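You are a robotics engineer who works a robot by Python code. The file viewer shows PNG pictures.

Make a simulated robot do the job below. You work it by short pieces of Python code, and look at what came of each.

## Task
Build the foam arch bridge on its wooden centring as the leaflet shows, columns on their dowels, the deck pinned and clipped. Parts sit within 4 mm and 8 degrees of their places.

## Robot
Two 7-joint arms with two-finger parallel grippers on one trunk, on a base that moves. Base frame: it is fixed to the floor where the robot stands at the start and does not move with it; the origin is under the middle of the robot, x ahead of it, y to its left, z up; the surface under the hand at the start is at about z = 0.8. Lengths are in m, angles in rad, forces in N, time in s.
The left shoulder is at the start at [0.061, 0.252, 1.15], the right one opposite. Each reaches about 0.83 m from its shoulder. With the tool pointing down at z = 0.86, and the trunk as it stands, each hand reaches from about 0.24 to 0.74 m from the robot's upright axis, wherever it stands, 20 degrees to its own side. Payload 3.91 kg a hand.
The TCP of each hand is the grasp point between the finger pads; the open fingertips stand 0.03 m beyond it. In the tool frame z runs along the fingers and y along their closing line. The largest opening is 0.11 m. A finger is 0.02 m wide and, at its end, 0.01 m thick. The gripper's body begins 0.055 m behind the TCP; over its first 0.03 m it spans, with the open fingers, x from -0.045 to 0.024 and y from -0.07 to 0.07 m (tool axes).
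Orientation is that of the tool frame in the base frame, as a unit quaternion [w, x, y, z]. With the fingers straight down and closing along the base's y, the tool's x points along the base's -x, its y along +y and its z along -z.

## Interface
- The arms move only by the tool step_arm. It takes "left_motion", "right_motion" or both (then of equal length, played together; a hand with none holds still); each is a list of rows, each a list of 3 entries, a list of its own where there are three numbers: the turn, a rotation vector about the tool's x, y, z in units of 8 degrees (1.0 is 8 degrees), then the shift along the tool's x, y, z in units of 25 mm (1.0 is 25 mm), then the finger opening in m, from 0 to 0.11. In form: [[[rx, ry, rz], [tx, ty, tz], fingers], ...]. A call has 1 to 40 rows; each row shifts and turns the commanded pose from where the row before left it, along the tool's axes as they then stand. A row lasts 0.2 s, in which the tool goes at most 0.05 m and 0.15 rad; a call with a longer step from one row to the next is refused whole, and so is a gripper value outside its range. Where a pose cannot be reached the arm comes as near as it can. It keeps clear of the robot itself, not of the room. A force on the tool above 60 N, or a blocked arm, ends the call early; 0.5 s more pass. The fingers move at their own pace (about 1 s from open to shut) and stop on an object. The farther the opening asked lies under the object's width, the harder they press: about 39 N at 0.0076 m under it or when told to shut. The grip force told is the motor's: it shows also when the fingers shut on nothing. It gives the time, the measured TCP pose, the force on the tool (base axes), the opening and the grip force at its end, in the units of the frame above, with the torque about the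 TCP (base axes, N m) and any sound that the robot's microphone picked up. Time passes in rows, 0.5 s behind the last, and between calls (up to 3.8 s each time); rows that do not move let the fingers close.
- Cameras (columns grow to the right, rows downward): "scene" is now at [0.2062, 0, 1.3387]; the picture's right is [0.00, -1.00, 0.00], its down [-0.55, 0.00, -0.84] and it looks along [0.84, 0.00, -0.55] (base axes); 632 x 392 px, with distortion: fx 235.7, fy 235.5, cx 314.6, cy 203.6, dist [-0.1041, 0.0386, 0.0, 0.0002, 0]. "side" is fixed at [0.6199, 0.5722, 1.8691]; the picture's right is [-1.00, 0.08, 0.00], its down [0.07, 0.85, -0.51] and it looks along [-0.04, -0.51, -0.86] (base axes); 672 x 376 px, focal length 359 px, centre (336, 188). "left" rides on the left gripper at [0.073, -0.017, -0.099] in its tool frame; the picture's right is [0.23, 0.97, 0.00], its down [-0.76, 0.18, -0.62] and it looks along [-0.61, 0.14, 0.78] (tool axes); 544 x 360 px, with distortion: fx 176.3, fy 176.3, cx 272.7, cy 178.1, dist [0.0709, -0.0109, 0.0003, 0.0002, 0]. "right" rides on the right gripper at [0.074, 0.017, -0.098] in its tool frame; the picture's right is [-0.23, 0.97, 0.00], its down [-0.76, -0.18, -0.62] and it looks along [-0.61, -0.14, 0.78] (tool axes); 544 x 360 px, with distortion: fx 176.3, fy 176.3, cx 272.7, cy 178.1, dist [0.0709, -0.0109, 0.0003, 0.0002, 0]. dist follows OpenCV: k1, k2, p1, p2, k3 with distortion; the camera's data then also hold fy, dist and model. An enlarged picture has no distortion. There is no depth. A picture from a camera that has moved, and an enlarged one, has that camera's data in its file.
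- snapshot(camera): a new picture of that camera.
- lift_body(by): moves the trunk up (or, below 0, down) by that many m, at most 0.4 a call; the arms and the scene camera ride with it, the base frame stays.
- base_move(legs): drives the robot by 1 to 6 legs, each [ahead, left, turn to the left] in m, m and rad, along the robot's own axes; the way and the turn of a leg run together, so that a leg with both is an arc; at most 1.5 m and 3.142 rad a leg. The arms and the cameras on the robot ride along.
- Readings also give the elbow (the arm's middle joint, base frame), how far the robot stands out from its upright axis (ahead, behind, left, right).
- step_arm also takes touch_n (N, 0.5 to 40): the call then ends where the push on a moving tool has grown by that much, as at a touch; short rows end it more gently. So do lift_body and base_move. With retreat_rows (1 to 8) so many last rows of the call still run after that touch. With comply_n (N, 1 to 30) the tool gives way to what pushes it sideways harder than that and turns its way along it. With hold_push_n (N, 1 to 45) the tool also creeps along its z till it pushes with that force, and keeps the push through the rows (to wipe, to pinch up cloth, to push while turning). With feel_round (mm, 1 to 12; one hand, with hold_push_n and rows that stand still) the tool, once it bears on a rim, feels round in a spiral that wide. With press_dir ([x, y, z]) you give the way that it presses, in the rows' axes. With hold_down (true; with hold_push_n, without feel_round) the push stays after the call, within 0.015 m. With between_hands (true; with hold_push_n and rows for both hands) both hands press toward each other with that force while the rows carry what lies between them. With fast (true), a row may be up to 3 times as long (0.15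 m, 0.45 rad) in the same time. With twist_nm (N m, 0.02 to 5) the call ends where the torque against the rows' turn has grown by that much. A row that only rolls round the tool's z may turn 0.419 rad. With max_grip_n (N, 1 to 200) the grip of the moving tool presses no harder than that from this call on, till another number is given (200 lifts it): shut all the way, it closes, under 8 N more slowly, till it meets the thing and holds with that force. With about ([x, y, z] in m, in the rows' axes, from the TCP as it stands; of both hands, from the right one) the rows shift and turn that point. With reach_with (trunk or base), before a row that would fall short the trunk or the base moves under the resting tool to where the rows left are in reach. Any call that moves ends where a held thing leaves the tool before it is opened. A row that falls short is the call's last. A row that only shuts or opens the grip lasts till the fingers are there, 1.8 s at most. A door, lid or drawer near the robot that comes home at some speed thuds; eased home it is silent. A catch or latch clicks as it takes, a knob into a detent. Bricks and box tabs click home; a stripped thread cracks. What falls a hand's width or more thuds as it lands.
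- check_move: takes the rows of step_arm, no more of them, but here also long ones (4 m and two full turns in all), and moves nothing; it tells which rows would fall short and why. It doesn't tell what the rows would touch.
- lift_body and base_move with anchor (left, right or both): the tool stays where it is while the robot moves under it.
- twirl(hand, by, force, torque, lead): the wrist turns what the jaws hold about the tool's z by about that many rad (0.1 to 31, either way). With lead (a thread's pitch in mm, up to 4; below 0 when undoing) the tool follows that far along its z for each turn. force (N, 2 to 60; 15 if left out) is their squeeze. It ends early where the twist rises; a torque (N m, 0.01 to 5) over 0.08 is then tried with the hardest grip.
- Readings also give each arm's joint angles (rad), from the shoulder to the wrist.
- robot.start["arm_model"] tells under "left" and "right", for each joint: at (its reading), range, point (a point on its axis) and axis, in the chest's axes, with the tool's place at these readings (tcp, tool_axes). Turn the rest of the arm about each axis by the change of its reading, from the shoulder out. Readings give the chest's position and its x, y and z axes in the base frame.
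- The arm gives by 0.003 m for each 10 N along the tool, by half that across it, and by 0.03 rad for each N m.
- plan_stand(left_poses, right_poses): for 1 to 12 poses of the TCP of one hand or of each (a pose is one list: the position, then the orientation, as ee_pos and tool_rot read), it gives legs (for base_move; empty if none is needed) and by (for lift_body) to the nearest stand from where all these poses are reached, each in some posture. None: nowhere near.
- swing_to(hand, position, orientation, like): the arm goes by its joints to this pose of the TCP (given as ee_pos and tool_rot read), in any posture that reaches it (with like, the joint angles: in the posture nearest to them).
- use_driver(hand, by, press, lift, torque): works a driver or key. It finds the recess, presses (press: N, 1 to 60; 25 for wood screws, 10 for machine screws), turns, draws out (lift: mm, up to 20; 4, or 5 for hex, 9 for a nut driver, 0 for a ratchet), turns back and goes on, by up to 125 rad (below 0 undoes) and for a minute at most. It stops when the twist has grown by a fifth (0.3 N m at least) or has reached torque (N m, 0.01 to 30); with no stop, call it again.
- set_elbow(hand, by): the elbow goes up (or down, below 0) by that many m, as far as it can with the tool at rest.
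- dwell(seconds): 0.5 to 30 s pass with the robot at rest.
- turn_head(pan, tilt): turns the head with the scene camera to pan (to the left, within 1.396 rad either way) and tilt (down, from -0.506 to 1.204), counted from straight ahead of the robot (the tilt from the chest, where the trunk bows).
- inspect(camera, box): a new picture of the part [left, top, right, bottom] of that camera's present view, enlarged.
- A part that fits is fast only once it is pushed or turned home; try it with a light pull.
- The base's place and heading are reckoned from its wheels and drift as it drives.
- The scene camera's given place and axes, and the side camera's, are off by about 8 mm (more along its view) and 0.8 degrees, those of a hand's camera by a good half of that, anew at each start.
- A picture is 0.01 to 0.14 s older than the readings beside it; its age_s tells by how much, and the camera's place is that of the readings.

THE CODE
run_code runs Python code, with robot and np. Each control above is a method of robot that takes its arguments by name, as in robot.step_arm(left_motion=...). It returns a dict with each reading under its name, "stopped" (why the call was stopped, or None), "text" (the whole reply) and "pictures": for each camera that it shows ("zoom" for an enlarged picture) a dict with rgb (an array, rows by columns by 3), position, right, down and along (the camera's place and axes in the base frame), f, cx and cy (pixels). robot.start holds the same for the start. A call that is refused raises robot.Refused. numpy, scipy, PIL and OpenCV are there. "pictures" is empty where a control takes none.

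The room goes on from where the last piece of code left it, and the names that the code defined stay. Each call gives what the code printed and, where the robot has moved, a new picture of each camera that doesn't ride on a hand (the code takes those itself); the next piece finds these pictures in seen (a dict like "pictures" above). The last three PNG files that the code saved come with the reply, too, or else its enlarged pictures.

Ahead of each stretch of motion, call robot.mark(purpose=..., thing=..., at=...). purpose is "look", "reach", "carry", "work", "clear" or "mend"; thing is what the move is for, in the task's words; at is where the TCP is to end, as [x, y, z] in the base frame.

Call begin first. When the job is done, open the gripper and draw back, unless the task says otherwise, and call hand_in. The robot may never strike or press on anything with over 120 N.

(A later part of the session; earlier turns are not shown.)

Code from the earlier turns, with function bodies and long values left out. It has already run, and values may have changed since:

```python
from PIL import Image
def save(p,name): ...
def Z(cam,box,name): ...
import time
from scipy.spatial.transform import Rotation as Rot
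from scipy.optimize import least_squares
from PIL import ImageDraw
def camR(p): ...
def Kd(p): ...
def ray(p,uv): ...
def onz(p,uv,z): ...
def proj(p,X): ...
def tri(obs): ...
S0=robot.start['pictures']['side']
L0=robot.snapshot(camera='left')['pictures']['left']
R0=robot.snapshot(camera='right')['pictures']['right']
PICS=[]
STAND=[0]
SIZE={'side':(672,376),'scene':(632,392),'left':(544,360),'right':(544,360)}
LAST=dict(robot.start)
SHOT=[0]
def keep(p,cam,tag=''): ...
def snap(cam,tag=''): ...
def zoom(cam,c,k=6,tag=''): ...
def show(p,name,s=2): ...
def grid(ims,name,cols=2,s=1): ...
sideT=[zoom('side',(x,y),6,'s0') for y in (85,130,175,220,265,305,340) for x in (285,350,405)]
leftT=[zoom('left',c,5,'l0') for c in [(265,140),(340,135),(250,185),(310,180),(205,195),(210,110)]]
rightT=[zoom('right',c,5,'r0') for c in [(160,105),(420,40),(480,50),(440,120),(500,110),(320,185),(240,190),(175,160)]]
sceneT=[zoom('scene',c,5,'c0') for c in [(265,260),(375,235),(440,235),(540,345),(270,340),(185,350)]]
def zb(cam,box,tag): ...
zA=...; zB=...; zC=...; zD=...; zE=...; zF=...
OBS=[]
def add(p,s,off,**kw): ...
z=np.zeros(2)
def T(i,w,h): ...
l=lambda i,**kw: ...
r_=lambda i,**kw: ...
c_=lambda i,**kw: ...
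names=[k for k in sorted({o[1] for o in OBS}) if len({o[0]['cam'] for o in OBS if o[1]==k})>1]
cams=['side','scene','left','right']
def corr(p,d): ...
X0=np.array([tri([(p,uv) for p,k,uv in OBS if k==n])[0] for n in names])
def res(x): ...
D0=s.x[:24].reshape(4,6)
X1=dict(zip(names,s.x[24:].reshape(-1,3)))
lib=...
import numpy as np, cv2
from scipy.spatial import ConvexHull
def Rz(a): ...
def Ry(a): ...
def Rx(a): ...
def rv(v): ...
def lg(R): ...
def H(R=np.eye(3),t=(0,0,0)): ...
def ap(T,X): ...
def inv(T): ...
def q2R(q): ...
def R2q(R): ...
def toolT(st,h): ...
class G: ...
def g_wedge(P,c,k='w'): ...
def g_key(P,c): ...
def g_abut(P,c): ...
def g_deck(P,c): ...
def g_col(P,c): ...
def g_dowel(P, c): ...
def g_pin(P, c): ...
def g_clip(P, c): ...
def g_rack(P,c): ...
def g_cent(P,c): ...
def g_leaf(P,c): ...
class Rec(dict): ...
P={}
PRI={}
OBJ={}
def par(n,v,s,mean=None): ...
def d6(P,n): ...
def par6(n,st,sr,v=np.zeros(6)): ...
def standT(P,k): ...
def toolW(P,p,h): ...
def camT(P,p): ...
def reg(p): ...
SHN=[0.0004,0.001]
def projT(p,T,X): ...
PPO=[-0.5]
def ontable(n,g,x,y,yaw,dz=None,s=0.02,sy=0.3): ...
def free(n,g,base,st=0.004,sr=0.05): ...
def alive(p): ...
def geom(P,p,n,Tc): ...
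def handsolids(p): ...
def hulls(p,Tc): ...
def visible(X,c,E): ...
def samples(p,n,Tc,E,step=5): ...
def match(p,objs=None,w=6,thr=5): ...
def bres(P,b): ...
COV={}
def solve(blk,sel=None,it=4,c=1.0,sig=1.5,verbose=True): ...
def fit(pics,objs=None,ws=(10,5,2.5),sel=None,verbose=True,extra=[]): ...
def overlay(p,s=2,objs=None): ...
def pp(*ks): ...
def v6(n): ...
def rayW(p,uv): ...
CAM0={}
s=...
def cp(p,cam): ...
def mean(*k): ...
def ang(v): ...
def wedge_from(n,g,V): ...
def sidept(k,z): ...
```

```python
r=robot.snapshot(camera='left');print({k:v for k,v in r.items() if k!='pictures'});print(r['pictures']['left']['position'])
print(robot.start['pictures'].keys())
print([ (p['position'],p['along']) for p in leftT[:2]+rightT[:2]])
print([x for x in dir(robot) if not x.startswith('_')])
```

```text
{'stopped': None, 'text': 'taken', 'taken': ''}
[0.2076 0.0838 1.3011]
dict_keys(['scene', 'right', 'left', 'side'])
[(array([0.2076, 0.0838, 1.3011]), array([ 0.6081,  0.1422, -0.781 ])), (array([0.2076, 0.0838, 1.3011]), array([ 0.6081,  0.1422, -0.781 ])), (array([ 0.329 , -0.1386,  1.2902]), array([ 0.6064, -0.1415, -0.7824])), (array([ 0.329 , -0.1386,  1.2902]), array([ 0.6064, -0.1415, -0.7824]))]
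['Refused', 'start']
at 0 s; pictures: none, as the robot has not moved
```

```python
for h in('left','right'): print(robot.start['pictures'][h]['position'],robot.start['pictures'][h]['along'])
ontable('b4',g_wedge,.509,-.460,0.1)
def fromhole(n,g,h,c): ontable(n,g,c[0],c[1],ang(h-c))
fromhole('g1',g_abut,X1['g1h'],mean('g1a','g1b','g1c','g1d'));fromhole('g2',g_abut,X1['g2h'],mean('g2a','g2b','g2c','g2d'))
a,b=X1['d2l'],X1['d2r'];ontable('d2',g_deck,*((a+b)/2)[:2],ang(a-b))
a,b=X1['d1l'],sidept('d1r',.812);ontable('d1',g_deck,*((a+b)/2)[:2],ang(a-b))
ontable('c1',g_col,*X1['col1'][:2],0,sy=0);ontable('c2',g_col,.4789,.3691,0,sy=0)
ontable('w1',g_dowel,*X1['dw1'][:2],0,dz=lambda P:P['wtop'],sy=0);ontable('w2',g_dowel,.5848,.4284,0,dz=lambda P:P['wtop'],sy=0)
ontable('n1',g_pin,*X1['pin1'][:2],0,dz=lambda P:P['ptop'],sy=0);ontable('n2',g_pin,*X1['pin2'][:2],0,dz=lambda P:P['ptop'],sy=0)
ontable('clip',g_clip,.598,.191,np.pi/2+.054,dz=lambda P:P['rh']);ontable('rack',g_rack,.592,.305,np.pi/2+.054)
ontable('cent',g_cent,.6997,-.198,np.pi/2+.053)
ontable('leaf',g_leaf,.365,-.2,.05)
# first a point fit with the flat table
PT={}
def ptb(k,n,f,w=1):
    return [dict(p=p,n=n,X=lambda P,f=f:np.array([f(P)]),q=np.array([uv]),w=w) for p,kk,uv in OBS if kk==k]
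pts=[]
for p in PICS: reg(p)
for n in['b1','b2','b3','p1','p2','p3','p4','key']:
    T_=OBJ[n]['T'](P);k='k' if n=='key' else 'w'
    for c in 'abcd':
        nm=('k' if n=='key' else n)+c
        X=X1[nm] if nm in X1 else sidept(nm,.835);s=np.sign(ap(inv(T_),X))
        pts+=ptb(nm,n,lambda P,s=s,k=k:(s[0]*P[k+'t']/2,s[1]*P['ww']/2,P[k+'h']))
for n in['g1','g2']:
    T_=OBJ[n]['T'](P)
    for c in 'abcd':
        s=np.sign(ap(inv(T_),X1[n+c]));pts+=ptb(n+c,n,lambda P,s=s:(s[0]*P['al']/2,s[1]*P['aw']/2,P['ah']))
    pts+=ptb(n+'h',n,lambda P:(P['ax'],0,P['ah']))
for n in['d1','d2']: pts+=ptb(n+'l',n,lambda P:(P['dx1'],0,P['dh']))+ptb(n+'r',n,lambda P:(P['dx2'],0,P['dh']))
for k,n in[('col1','c1'),('col2','c2')]: pts+=ptb(k,n,lambda P:(0,0,P['ch']))
for k,n in[('dw1','w1'),('dw2','w2'),('pin1','n1'),('pin2','n2')]: pts+=ptb(k,n,lambda P:(0,0,0))
par('sx',.233,.01);par('sy',.038,.01);par('sz',.013,.005)
for k,s in dict(sFL=(1,-1),sNL=(1,1),sFR=(-1,-1),sNR=(-1,1)).items(): pts+=ptb(k,'cent',lambda P,s=s:(s[0]*P['sx'],s[1]*P['sy'],P['sz']))
solve(pts,it=5)
for c in cams:print(c,v6(c))
pp('zt','wt','wh','ww','kt','kh','al','aw','ah','ax','dx1','dx2','dh','ch','wtop','ptop','sx','sy','sz')
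grid([overlay(p,1) for p in(zA,zB,zC,zD,zE,zF)],'a.png',2,1)
overlay(keep(S0,'side'),2).save('b.png')
```

```text
[0.2076 0.0838 1.3011] [ 0.6081  0.1422 -0.781 ]
[ 0.329  -0.1386  1.2902] [ 0.6064 -0.1415 -0.7824]
n 256 par 112 med 0.328 <1px 0.879
side [ 0.0034 -0.0018  0.0023 -0.002   0.0013  0.012 ]
scene [-0.0073 -0.0014  0.0061  0.0081  0.0001 -0.0182]
left [ 0.0057 -0.0019 -0.0014  0.0089 -0.0013  0.0025]
right [-0.0045  0.0033  0.0016 -0.0067 -0.0043 -0.008 ]
zt=0.8026(0.0039)  wt=0.0529(0.0004)  wh=0.0404(0.0021)  ww=0.0492(0.0003)  kt=0.0568(0.0007)  kh=0.0525(0.0022)  al=0.0988(0.0007)  aw=0.0492(0.0004)  ah=0.0308(0.0021)  ax=0.0196(0.0004)  dx1=0.0804(0.0041)  dx2=-0.0836(0.0041)  dh=0.0168(0.0022)  ch=0.1659(0.0023)  wtop=0.0593(0.0022)  ptop=0.0592(0.0021)  sx=0.2318(0.0014)  sy=0.0378(0.0004)  sz=0.0138(0.0022)
at 0 s; pictures: a.png, b.png
```

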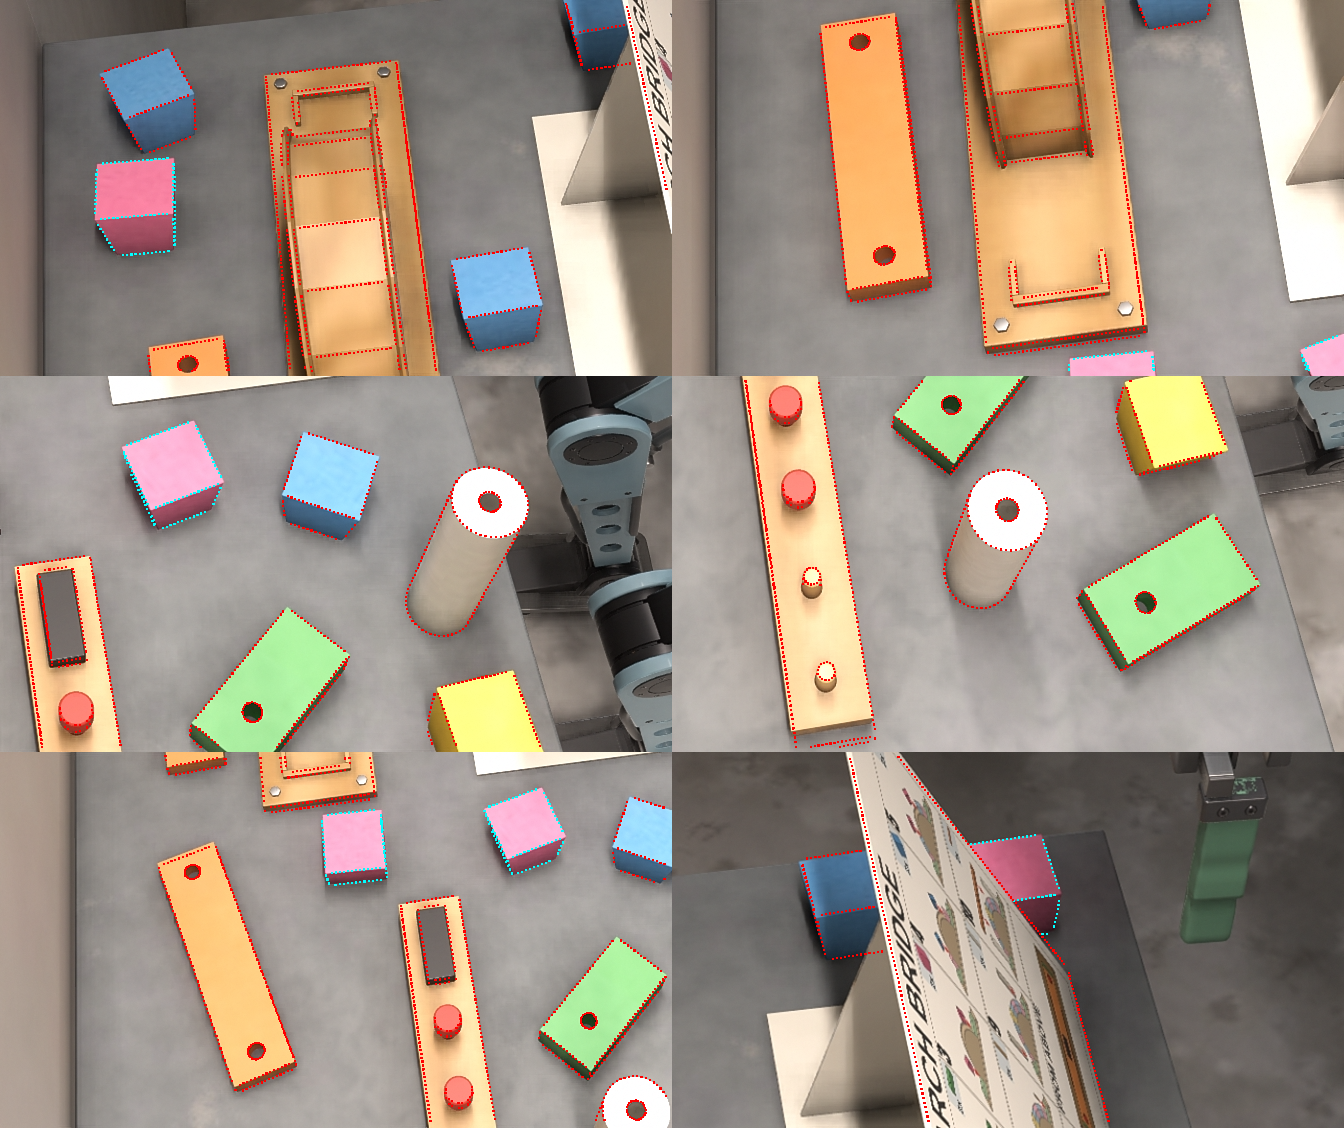

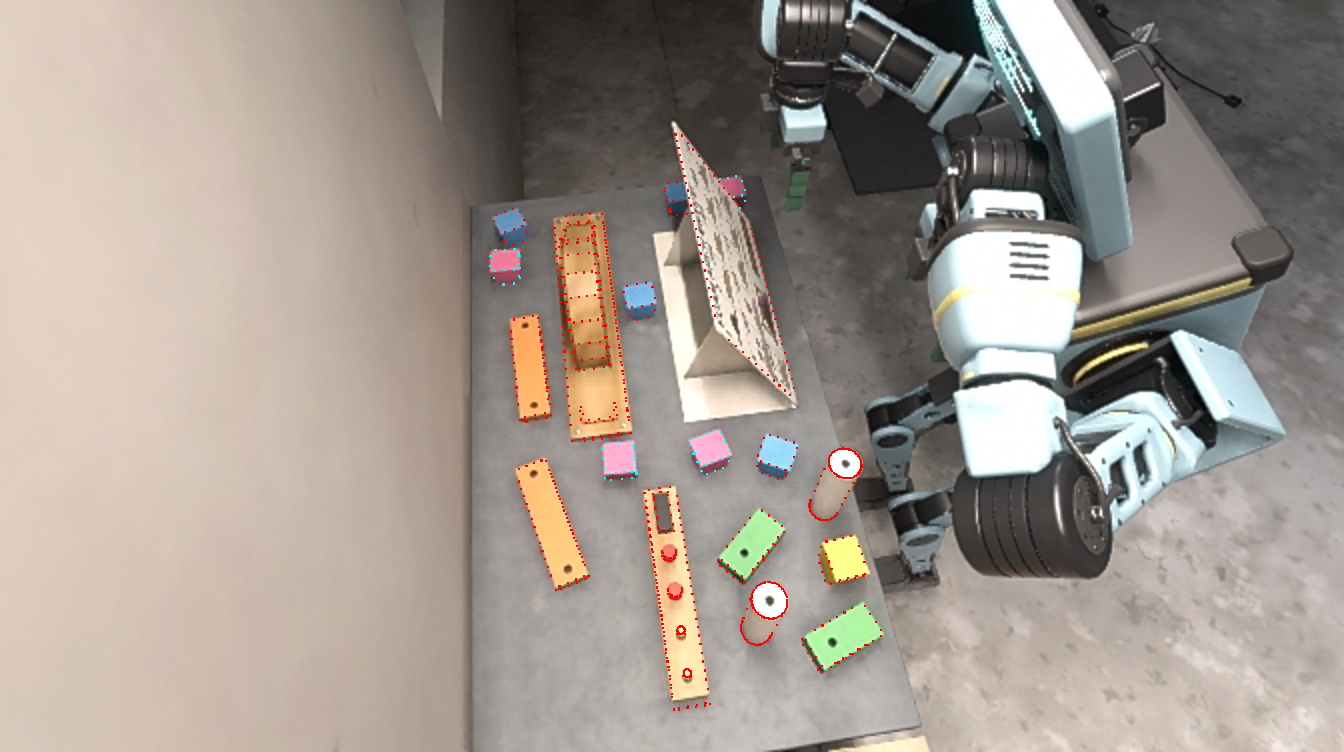

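```python
P['rl']=.3;P['rack.y']-=.005;P['clip.x']+=.001
PRI['rl']=(.3,.006)
set0=sideT+leftT+rightT+sceneT
t0=time.time()
B0=fit(set0,ws=(8,5,3,2));print(time.time()-t0)
for c in cams:print(c,v6(c))
def dims():
    for l in ['zt wb wt wh ww kb kt kh','al aw ah ax ar','dl dw dh dx1 dx2 dr1 dr2','ch cr chr wr wr2 wtop pr pr2 pc ph psr ptop','ll lw lh rl rw rh','Pl Pw Pt Z0 R Rl Cw Cw2','Ux0 Ux1 Ux2 Uy1 Uy2 Uh Fw Fd Fh']: pp(*l.split())
dims()
for n in OBJ: print(n,'%.4f %.4f %.1f'%(P[n+'.x'],P[n+'.y'],np.degrees(P[n+'.a'])))
grid([overlay(p,2) for p in(zA,zB)],'a.png',1,1)
grid([overlay(p,1.2) for p in leftT[:4]+[rightT[0],rightT[4]]],'b.png',2,1)
grid([overlay(p,2) for p in(zD,zF)],'c.png',1,1)
```

```text
n 15296 par 165 med 0.248 <1px 0.812
n 15224 par 165 med 0.199 <1px 0.877
n 15163 par 165 med 0.148 <1px 0.923
n 15164 par 165 med 0.129 <1px 0.944
12.66130805015564
side [ 0.0045 -0.0003  0.0024 -0.0001  0.0001  0.0116]
scene [-0.0054 -0.0016  0.0055  0.0082 -0.0002 -0.0188]
left [ 0.0066 -0.0022 -0.0012  0.0099 -0.0049  0.0001]
right [-0.0041  0.0038  0.0015 -0.0063 -0.0071 -0.0099]
zt=0.8032(0.0030)  wb=0.0391(0.0002)  wt=0.0531(0.0002)  wh=0.0391(0.0002)  ww=0.0496(0.0002)  kb=0.0364(0.0003)  kt=0.0575(0.0003)  kh=0.0508(0.0003)
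al=0.0991(0.0004)  aw=0.0497(0.0002)  ah=0.0293(0.0001)  ax=0.0197(0.0001)  ar=0.0064(0.0001)
dl=0.2034(0.0008)  dw=0.0497(0.0002)  dh=0.0153(0.0001)  dx1=0.0823(0.0004)  dx2=-0.0823(0.0004)  dr1=0.0065(0.0001)  dr2=0.0066(0.0001)
ch=0.1641(0.0007)  cr=0.0220(0.0001)  chr=0.0062(0.0001)  wr=0.0060(0.0001)  wr2=0.0056(0.0001)  wtop=0.0564(0.0004)  pr=0.0109(0.0001)  pr2=0.0109(0.0001)  pc=0.0005(0.0025)  ph=0.0157(0.0049)  psr=0.0060(0.0001)  ptop=0.0586(0.0025)
ll=0.0637(0.0004)  lw=0.0243(0.0001)  lh=0.0019(0.0002)  rl=0.2992(0.0012)  rw=0.0497(0.0002)  rh=0.0255(0.0001)
Pl=0.4886(0.0020)  Pw=0.0992(0.0004)  Pt=0.0111(0.0002)  Z0=0.0304(0.0002)  R=0.1145(0.0005)  Rl=0.1193(0.0005)  Cw=0.0507(0.0002)  Cw2=0.0589(0.0003)
Ux0=0.1884(0.0009)  Ux1=0.2193(0.0009)  Ux2=0.2193(0.0009)  Uy1=0.0260(0.0002)  Uy2=0.0294(0.0002)  Uh=0.0018(0.0002)  Fw=0.4202(0.0017)  Fd=0.1507(0.0006)  Fh=0.2493(0.0010)
b1 0.8418 -0.4165 -157.4
b3 0.4121 0.1128 154.1
p2 0.6594 0.0979 90.0
p3 0.5162 0.0947 -163.3
p4 0.4064 -0.4633 95.5
p1 0.8478 -0.3200 -179.7
b2 0.6059 -0.2150 -173.4
key 0.3458 0.2906 97.7
b4 0.5109 -0.4620 6.7
g1 0.4720 0.2496 44.3
g2 0.3658 0.3908 22.5
d2 0.7713 0.1801 108.0
d1 0.8052 -0.1036 95.9
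c1 0.3484 0.1946 0.0
c2 0.4805 0.3654 0.0
w1 0.5899 0.3695 0.0
w2 0.5865 0.4244 0.0
n1 0.5958 0.2597 0.0
n2 0.5928 0.3144 0.0
clip 0.5995 0.1896 93.1
rack 0.5936 0.2995 93.2
cent 0.7001 -0.2022 93.0
leaf 0.3669 -0.2018 2.7
at 0 s; pictures: a.png, b.png, c.png
```

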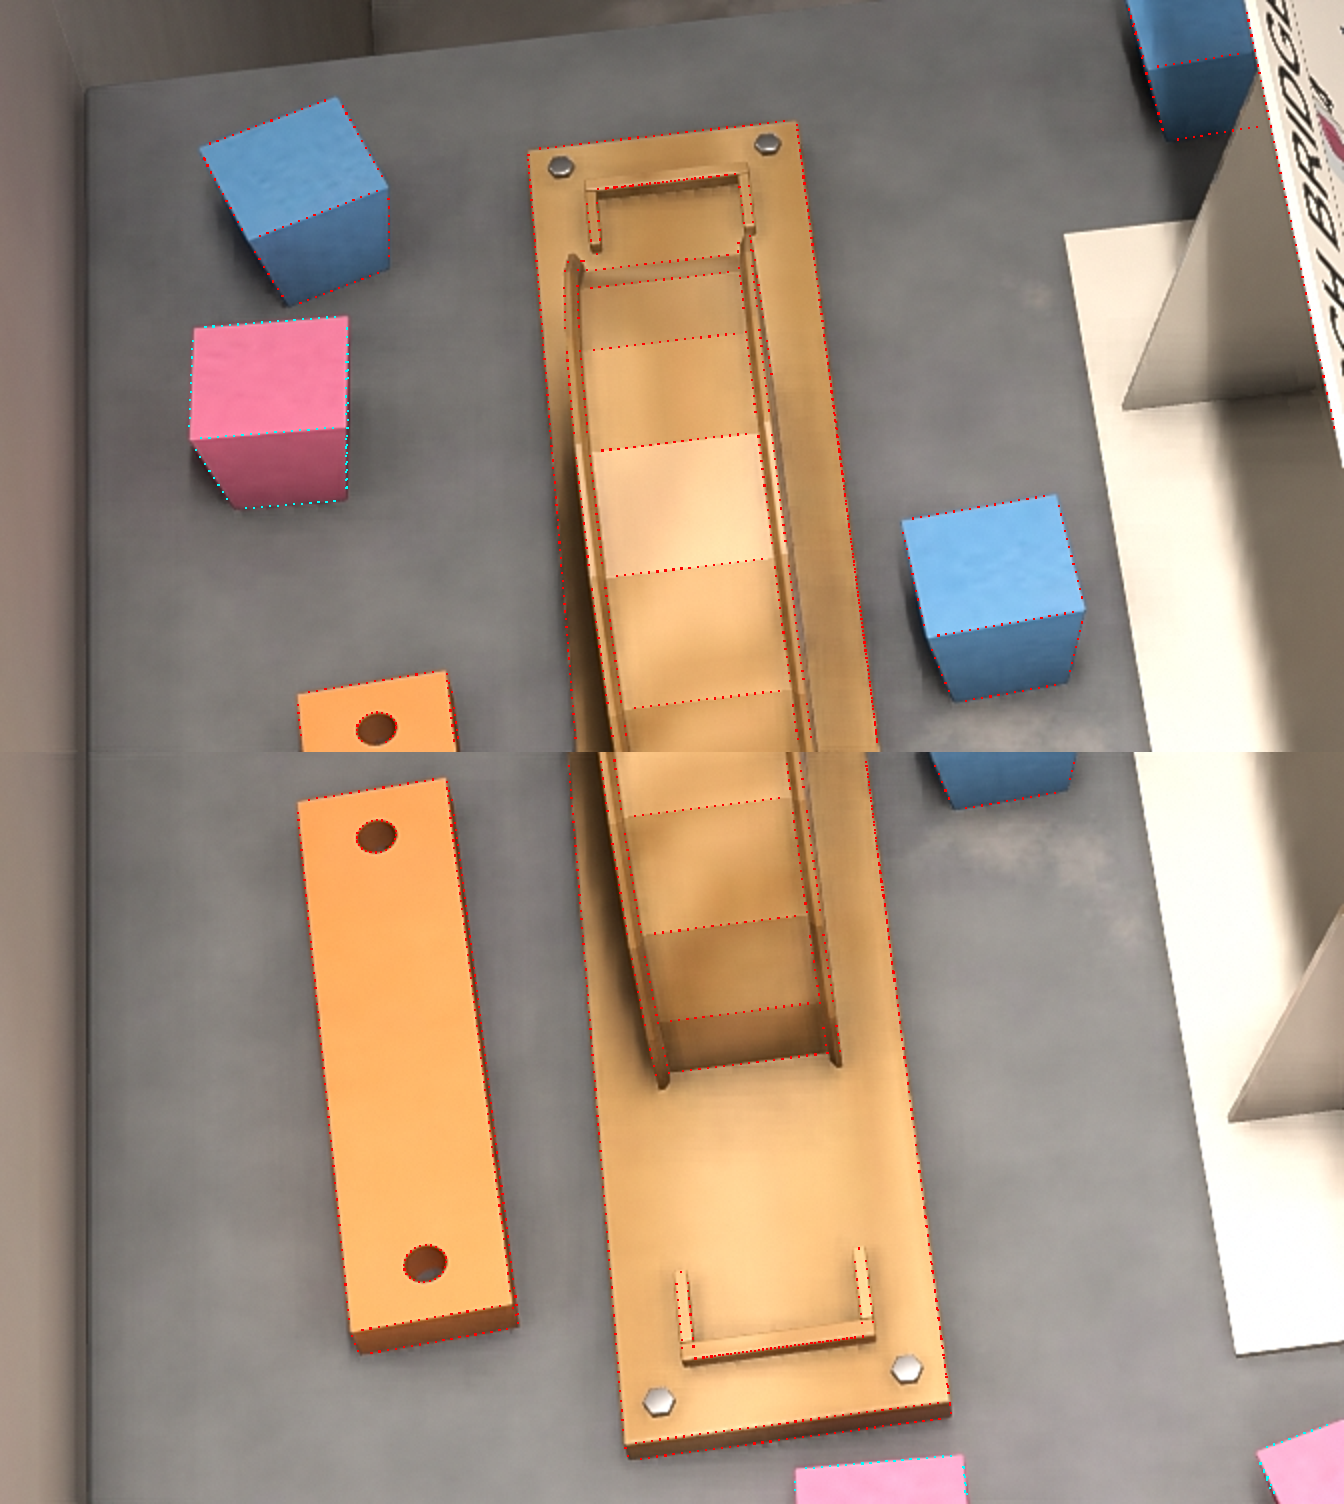

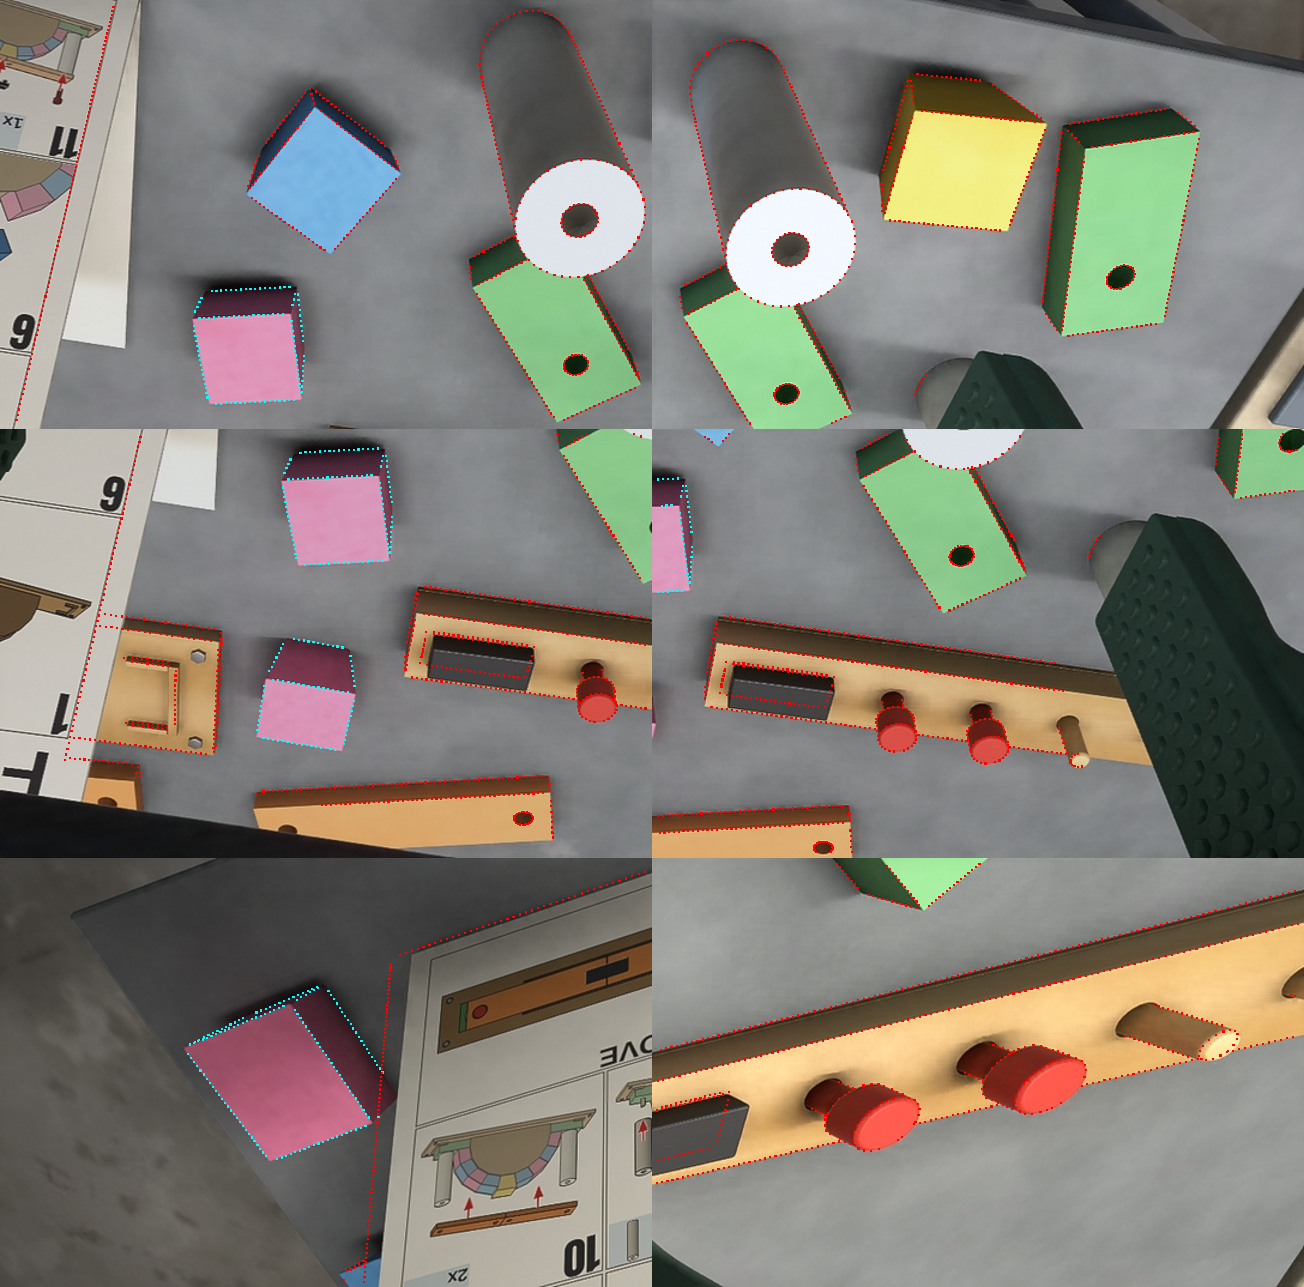

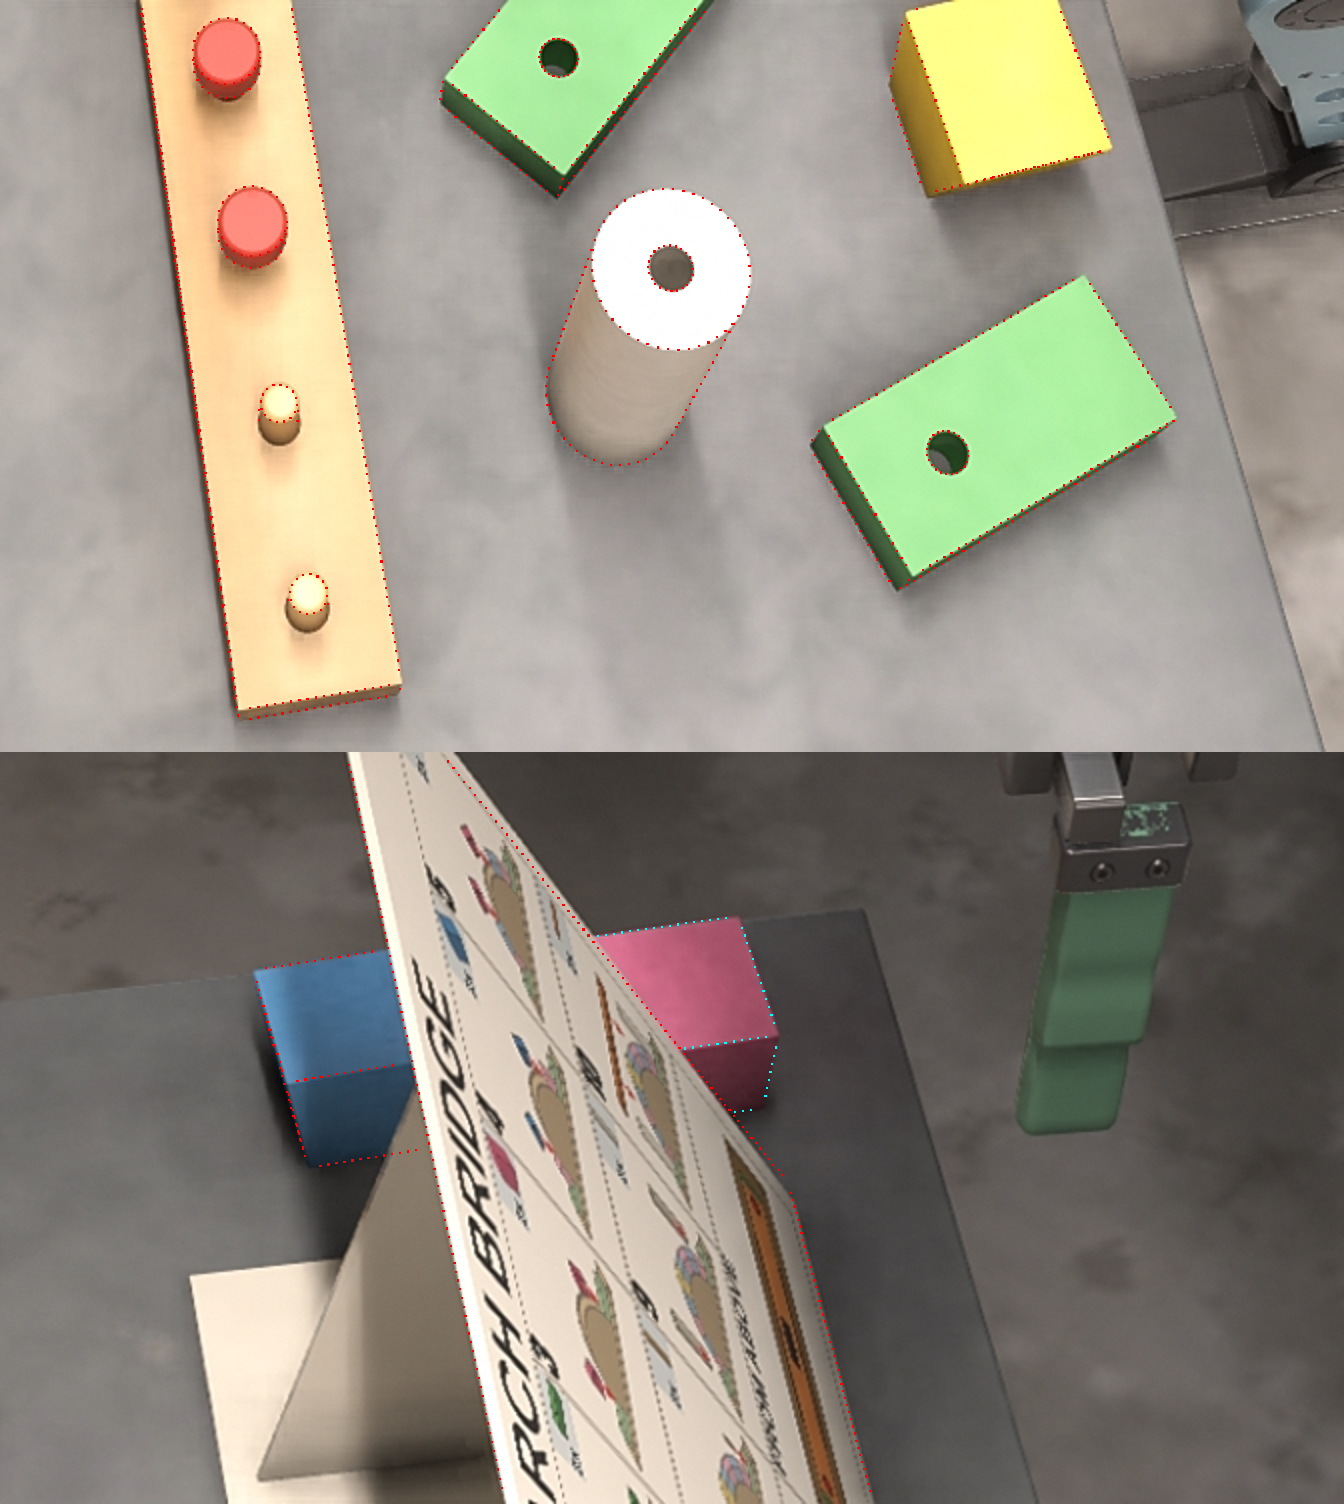

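```python
for k,v in dict(lh=.012,ll=.06,lw=.022,Uh=.006,Ux0=.190,Ux1=.2155,Ux2=.2195,Uy1=.0257,Uy2=.0297).items(): par(k,v,0.0004)
P['clip.y']=.1935;P['clip.x']=.5994;P['leaf.y']+=.0125
for k,v in dict(al=.0998,Pw=.0998,rl=.2998).items(): PRI[k]=(v,.0002)
def tied(P,c):
    return g_deck(P,c)
B0=fit(set0,ws=(4,2.5,1.5))
for k in 'lh ll lw Uh Ux0 Ux1 Ux2 Uy1 Uy2'.split(): PRI[k]=(PRI[k][0],.002)
B0=fit(set0,ws=(1.5,1.5))
for c in cams:print(c,v6(c))
dims()
for n in OBJ: print(n,'%.4f %.4f %.1f'%(P[n+'.x'],P[n+'.y'],np.degrees(P[n+'.a'])))
grid([overlay(p,1.2) for p in [leftT[2],leftT[4],rightT[0],rightT[3],rightT[5],rightT[6]]],'a.png',2,1)
def down(yaw,tilt=0):
    # yaw: direction of tool x (camera side); tilt>0 leans the hand toward the camera side
    return Rz(yaw)@np.diag([1.,-1,-1])@Ry(-tilt)
print(down(np.pi),down(np.pi,.3))
def pose(p,R): return [float(v) for v in p]+R2q(R)
r=robot.plan_stand(left_poses=[pose([.709,-.37,.85],down(-np.pi/2)),pose([.709,-.387,1.08],down(np.pi)),pose([.586,.424,.87],down(np.pi)),pose([.366,.39,.84],down(np.pi))],right_poses=[pose([.848,-.32,.84],down(np.pi)),pose([.406,-.463,.84],down(-np.pi/2,.3))]);print(r)
print(robot.check_move(left_motion=[[[0,0,0],[-4,4,8],.08]]))
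```

```text
n 15152 par 165 med 0.159 <1px 0.904
n 15188 par 165 med 0.137 <1px 0.939
n 14942 par 165 med 0.132 <1px 0.965
n 14987 par 165 med 0.13 <1px 0.969
n 15016 par 165 med 0.131 <1px 0.967
side [ 0.0038 -0.0003  0.0002 -0.0005  0.0001  0.0117]
scene [-0.0055 -0.0011  0.0053  0.0085  0.0001 -0.0189]
left [ 0.0064 -0.0026 -0.0014  0.0097 -0.0043  0.0003]
right [-0.0046  0.0036  0.0017 -0.0067 -0.0071 -0.0098]
zt=0.8017(0.0021)  wb=0.0393(0.0001)  wt=0.0533(0.0001)  wh=0.0392(0.0001)  ww=0.0498(0.0001)  kb=0.0365(0.0003)  kt=0.0577(0.0002)  kh=0.0510(0.0002)
al=0.0994(0.0001)  aw=0.0498(0.0001)  ah=0.0294(0.0001)  ax=0.0198(0.0001)  ar=0.0064(0.0000)
dl=0.2040(0.0002)  dw=0.0499(0.0001)  dh=0.0153(0.0001)  dx1=0.0825(0.0001)  dx2=-0.0826(0.0002)  dr1=0.0066(0.0001)  dr2=0.0066(0.0001)
ch=0.1646(0.0002)  cr=0.0220(0.0000)  chr=0.0063(0.0000)  wr=0.0059(0.0001)  wr2=0.0056(0.0001)  wtop=0.0566(0.0003)  pr=0.0109(0.0001)  pr2=0.0109(0.0000)  pc=0.0004(0.0025)  ph=0.0157(0.0049)  psr=0.0060(0.0001)  ptop=0.0588(0.0025)
ll=0.0589(0.0002)  lw=0.0225(0.0001)  lh=0.0141(0.0002)  rl=0.3000(0.0002)  rw=0.0499(0.0001)  rh=0.0256(0.0001)
Pl=0.4897(0.0004)  Pw=0.0995(0.0001)  Pt=0.0112(0.0001)  Z0=0.0307(0.0002)  R=0.1148(0.0001)  Rl=0.1189(0.0002)  Cw=0.0508(0.0001)  Cw2=0.0592(0.0001)
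Ux0=0.1905(0.0003)  Ux1=0.2163(0.0002)  Ux2=0.2218(0.0002)  Uy1=0.0261(0.0001)  Uy2=0.0296(0.0001)  Uh=0.0058(0.0002)  Fw=0.4170(0.0003)  Fd=0.1511(0.0001)  Fh=0.2503(0.0003)
b1 0.8433 -0.4178 -157.4
b3 0.4124 0.1129 154.1
p2 0.6604 0.0980 90.0
p3 0.5168 0.0947 -163.3
p4 0.4066 -0.4647 95.5
p1 0.8493 -0.3211 -179.7
b2 0.6067 -0.2158 -173.4
key 0.3459 0.2912 97.6
b4 0.5114 -0.4634 6.7
g1 0.4724 0.2502 44.3
g2 0.3659 0.3917 22.5
d2 0.7727 0.1805 108.0
d1 0.8066 -0.1041 95.9
c1 0.3485 0.1949 0.0
c2 0.4810 0.3662 0.0
w1 0.5906 0.3704 0.0
w2 0.5873 0.4254 0.0
n1 0.5966 0.2603 0.0
n2 0.5936 0.3152 0.0
clip 0.6000 0.1922 93.1
rack 0.5944 0.3002 93.2
cent 0.7012 -0.2027 93.0
leaf 0.3663 -0.1883 2.7
[[-1.  0.  0.]
 [ 0.  1.  0.]
 [ 0.  0. -1.]] [[-0.9553  0.      0.2955]
 [ 0.      1.     -0.    ]
 [-0.2955  0.     -0.9553]]
{'stopped': None, 'text': 'legs: None\nby: None', 'legs': None, 'by': None, 'pictures': {}}
{'stopped': None, 'text': 'every row is in reach', 'every row is in reach': '', 'pictures': {}}
at 0 s; pictures: scene, side, a.png
```

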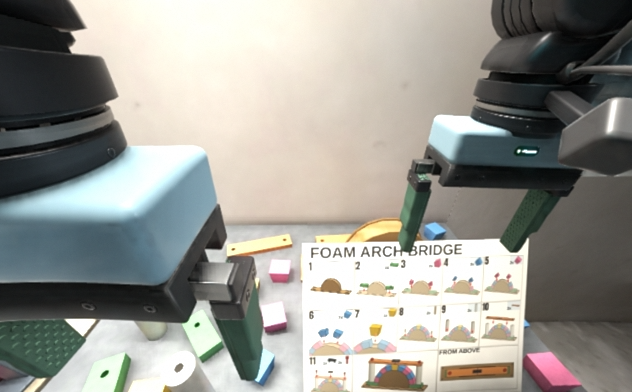

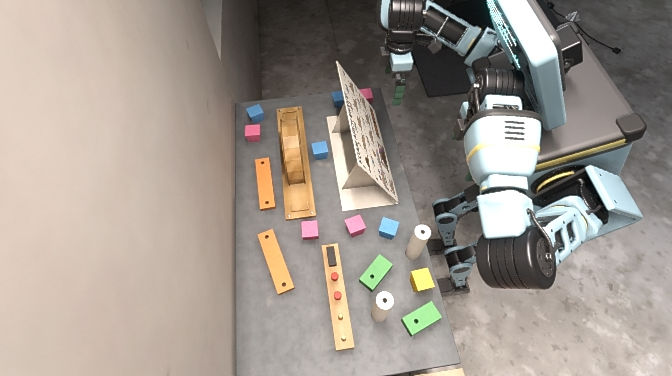

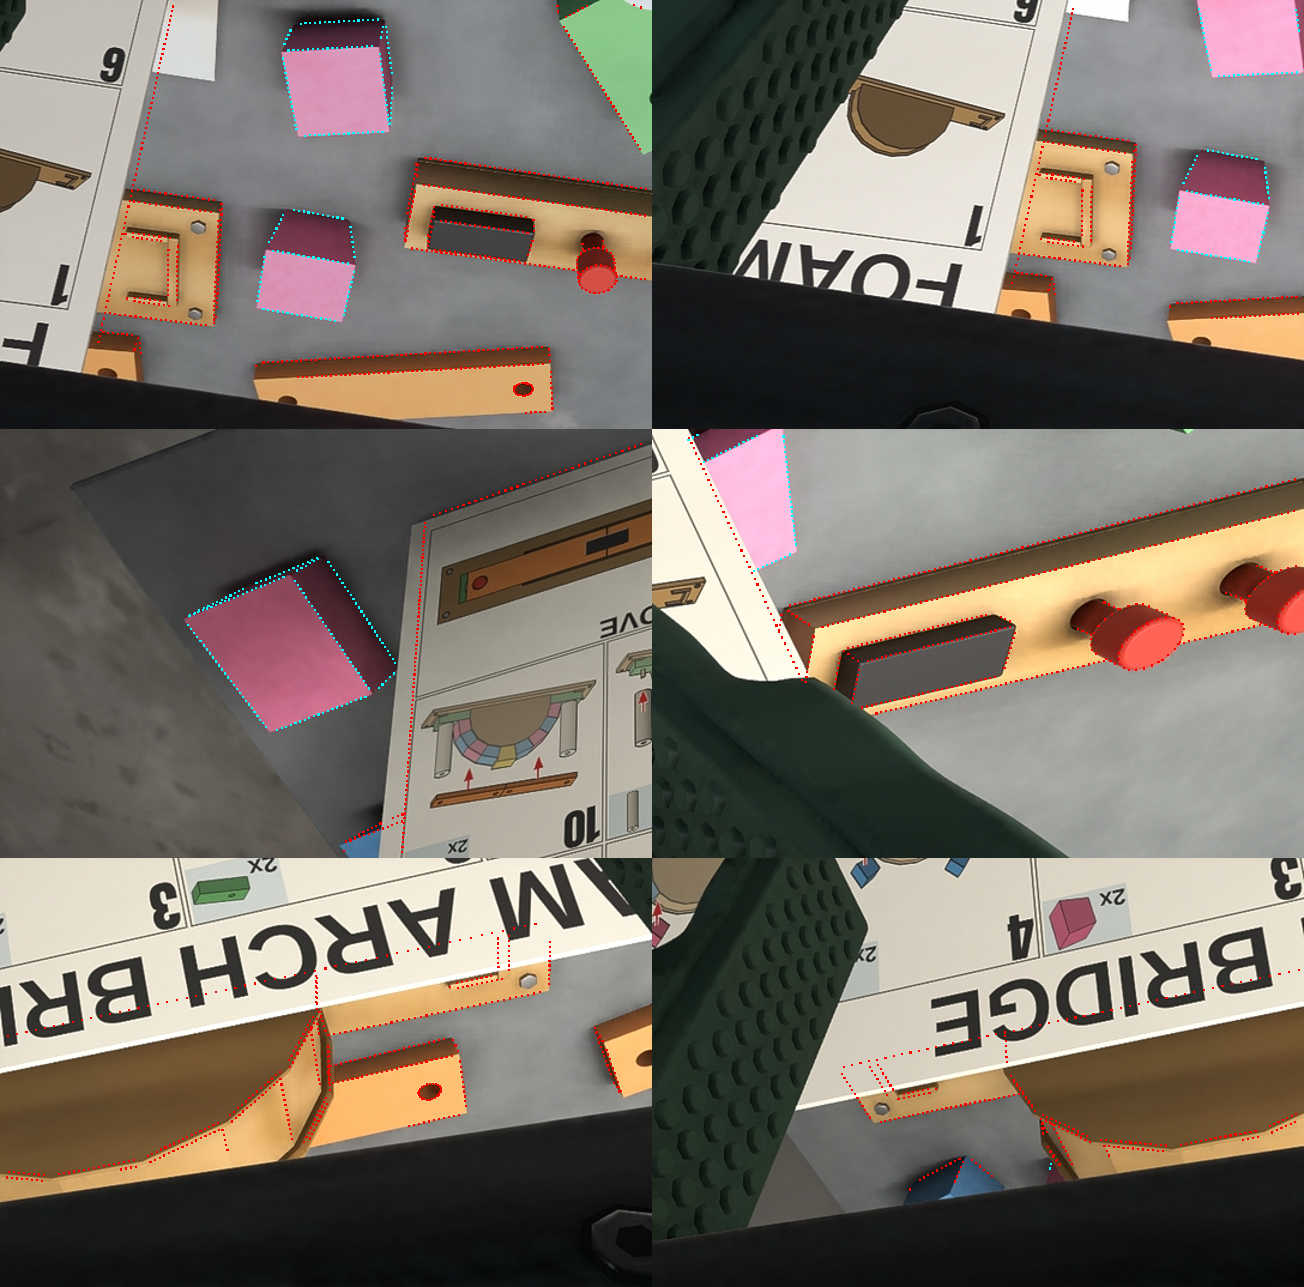

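```python
zG=zb('side',[325,150,415,215],'leaf');zH=zb('side',[300,50,400,110],'leaf');zI=zb('scene',[480,215,560,265],'leaf')
grid([zG,zH,zI],'a.png',2,1)
```

```text
at 0 s; pictures: a.png
```

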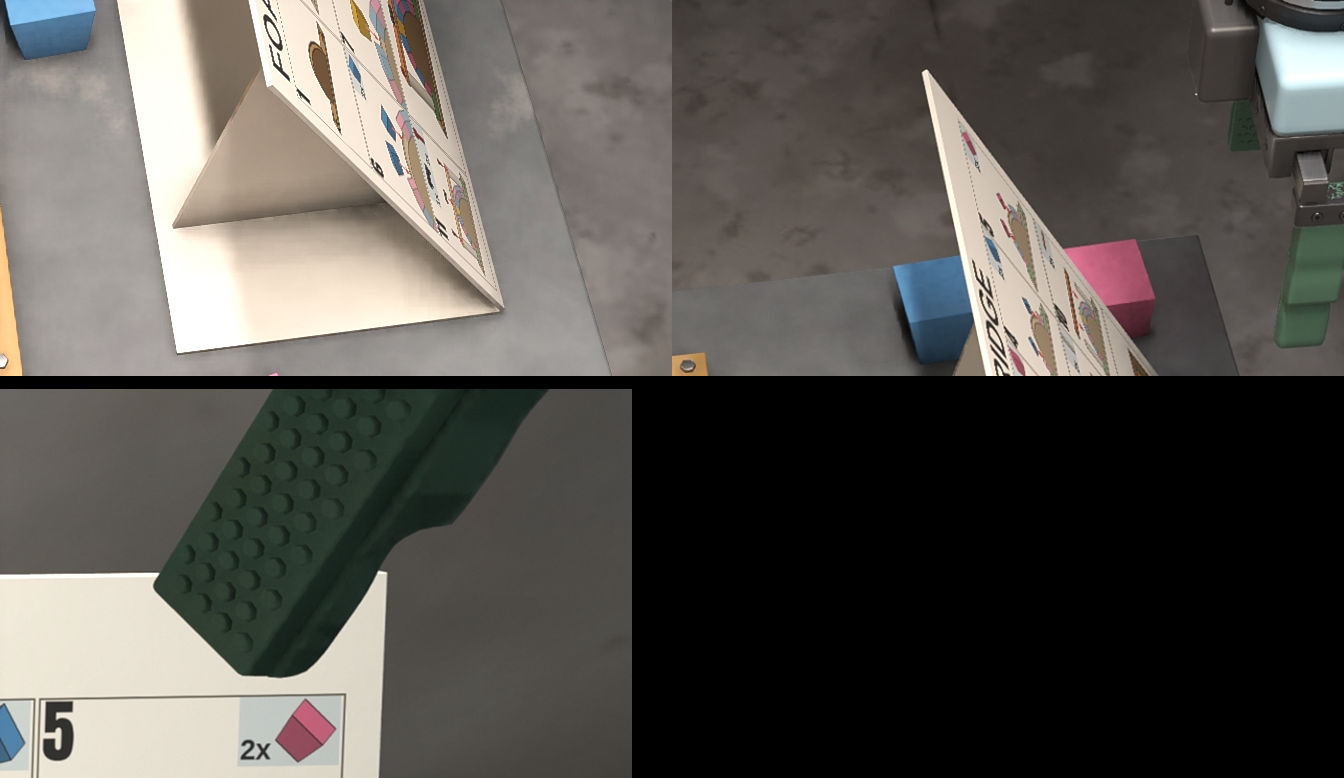

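```python
def triW(*o): return tri([(rayW(p,None),uv) for p,uv in o])
TL=triW((zG,(271,84)),(sceneT[0],(504,109)));TR=triW((zH,(927-672,70)),(zI,(386,573-389)))
BL=triW((zG,(503,306)),(leftT[5],((1115-652)/1.2,(1023-858)/1.2)));BR=triW((zF,(797/2,455/2)),(rightT[0],(378/1.1,87/1.1)))
print(TL,TR,BL,BR)
q=rayW(zG,None);print(onz(q,[(177,352),(173,227),(610,372),(503,5)],P['zt']))
q=rayW(zF,None);print(onz(q,[(190/2,523/2),(258/2,727/2),(864/2,157/2)],P['zt']))
q=rayW(zA,None);print(onz(q,[(88/2,88/2),(88/2,700/2)],P['zt']))
Z('side',[370,10,440,110],'a.png');Z('scene',[400,0,632,260],'b.png')
```

```text
(array([0.5074, 0.0247, 1.0663]), [4.256636194728461e-05, 4.2566361947203266e-05]) (array([ 0.5267, -0.394 ,  1.0666]), [0.00014381528734114292, 0.0001438152873407148]) (array([0.3575, 0.017 , 0.8069]), [0.0006227012978676085, 0.0006227012978677331]) (array([ 0.3765, -0.4018,  0.8051]), [0.0007559456365545166, 0.0007559456365545703])
[[ 0.5492  0.0253  0.8017]
 [ 0.5429 -0.0584  0.8017]
 [ 0.3034  0.062   0.8017]
 [ 0.3166 -0.202   0.8017]]
[[ 0.5691 -0.3947  0.8017]
 [ 0.5551 -0.3106  0.8017]
 [ 0.3335 -0.533   0.8017]]
[[ 0.9297 -0.5032  0.8017]
 [ 0.9155 -0.2184  0.8017]]
at 0 s; pictures: a.png, b.png
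```

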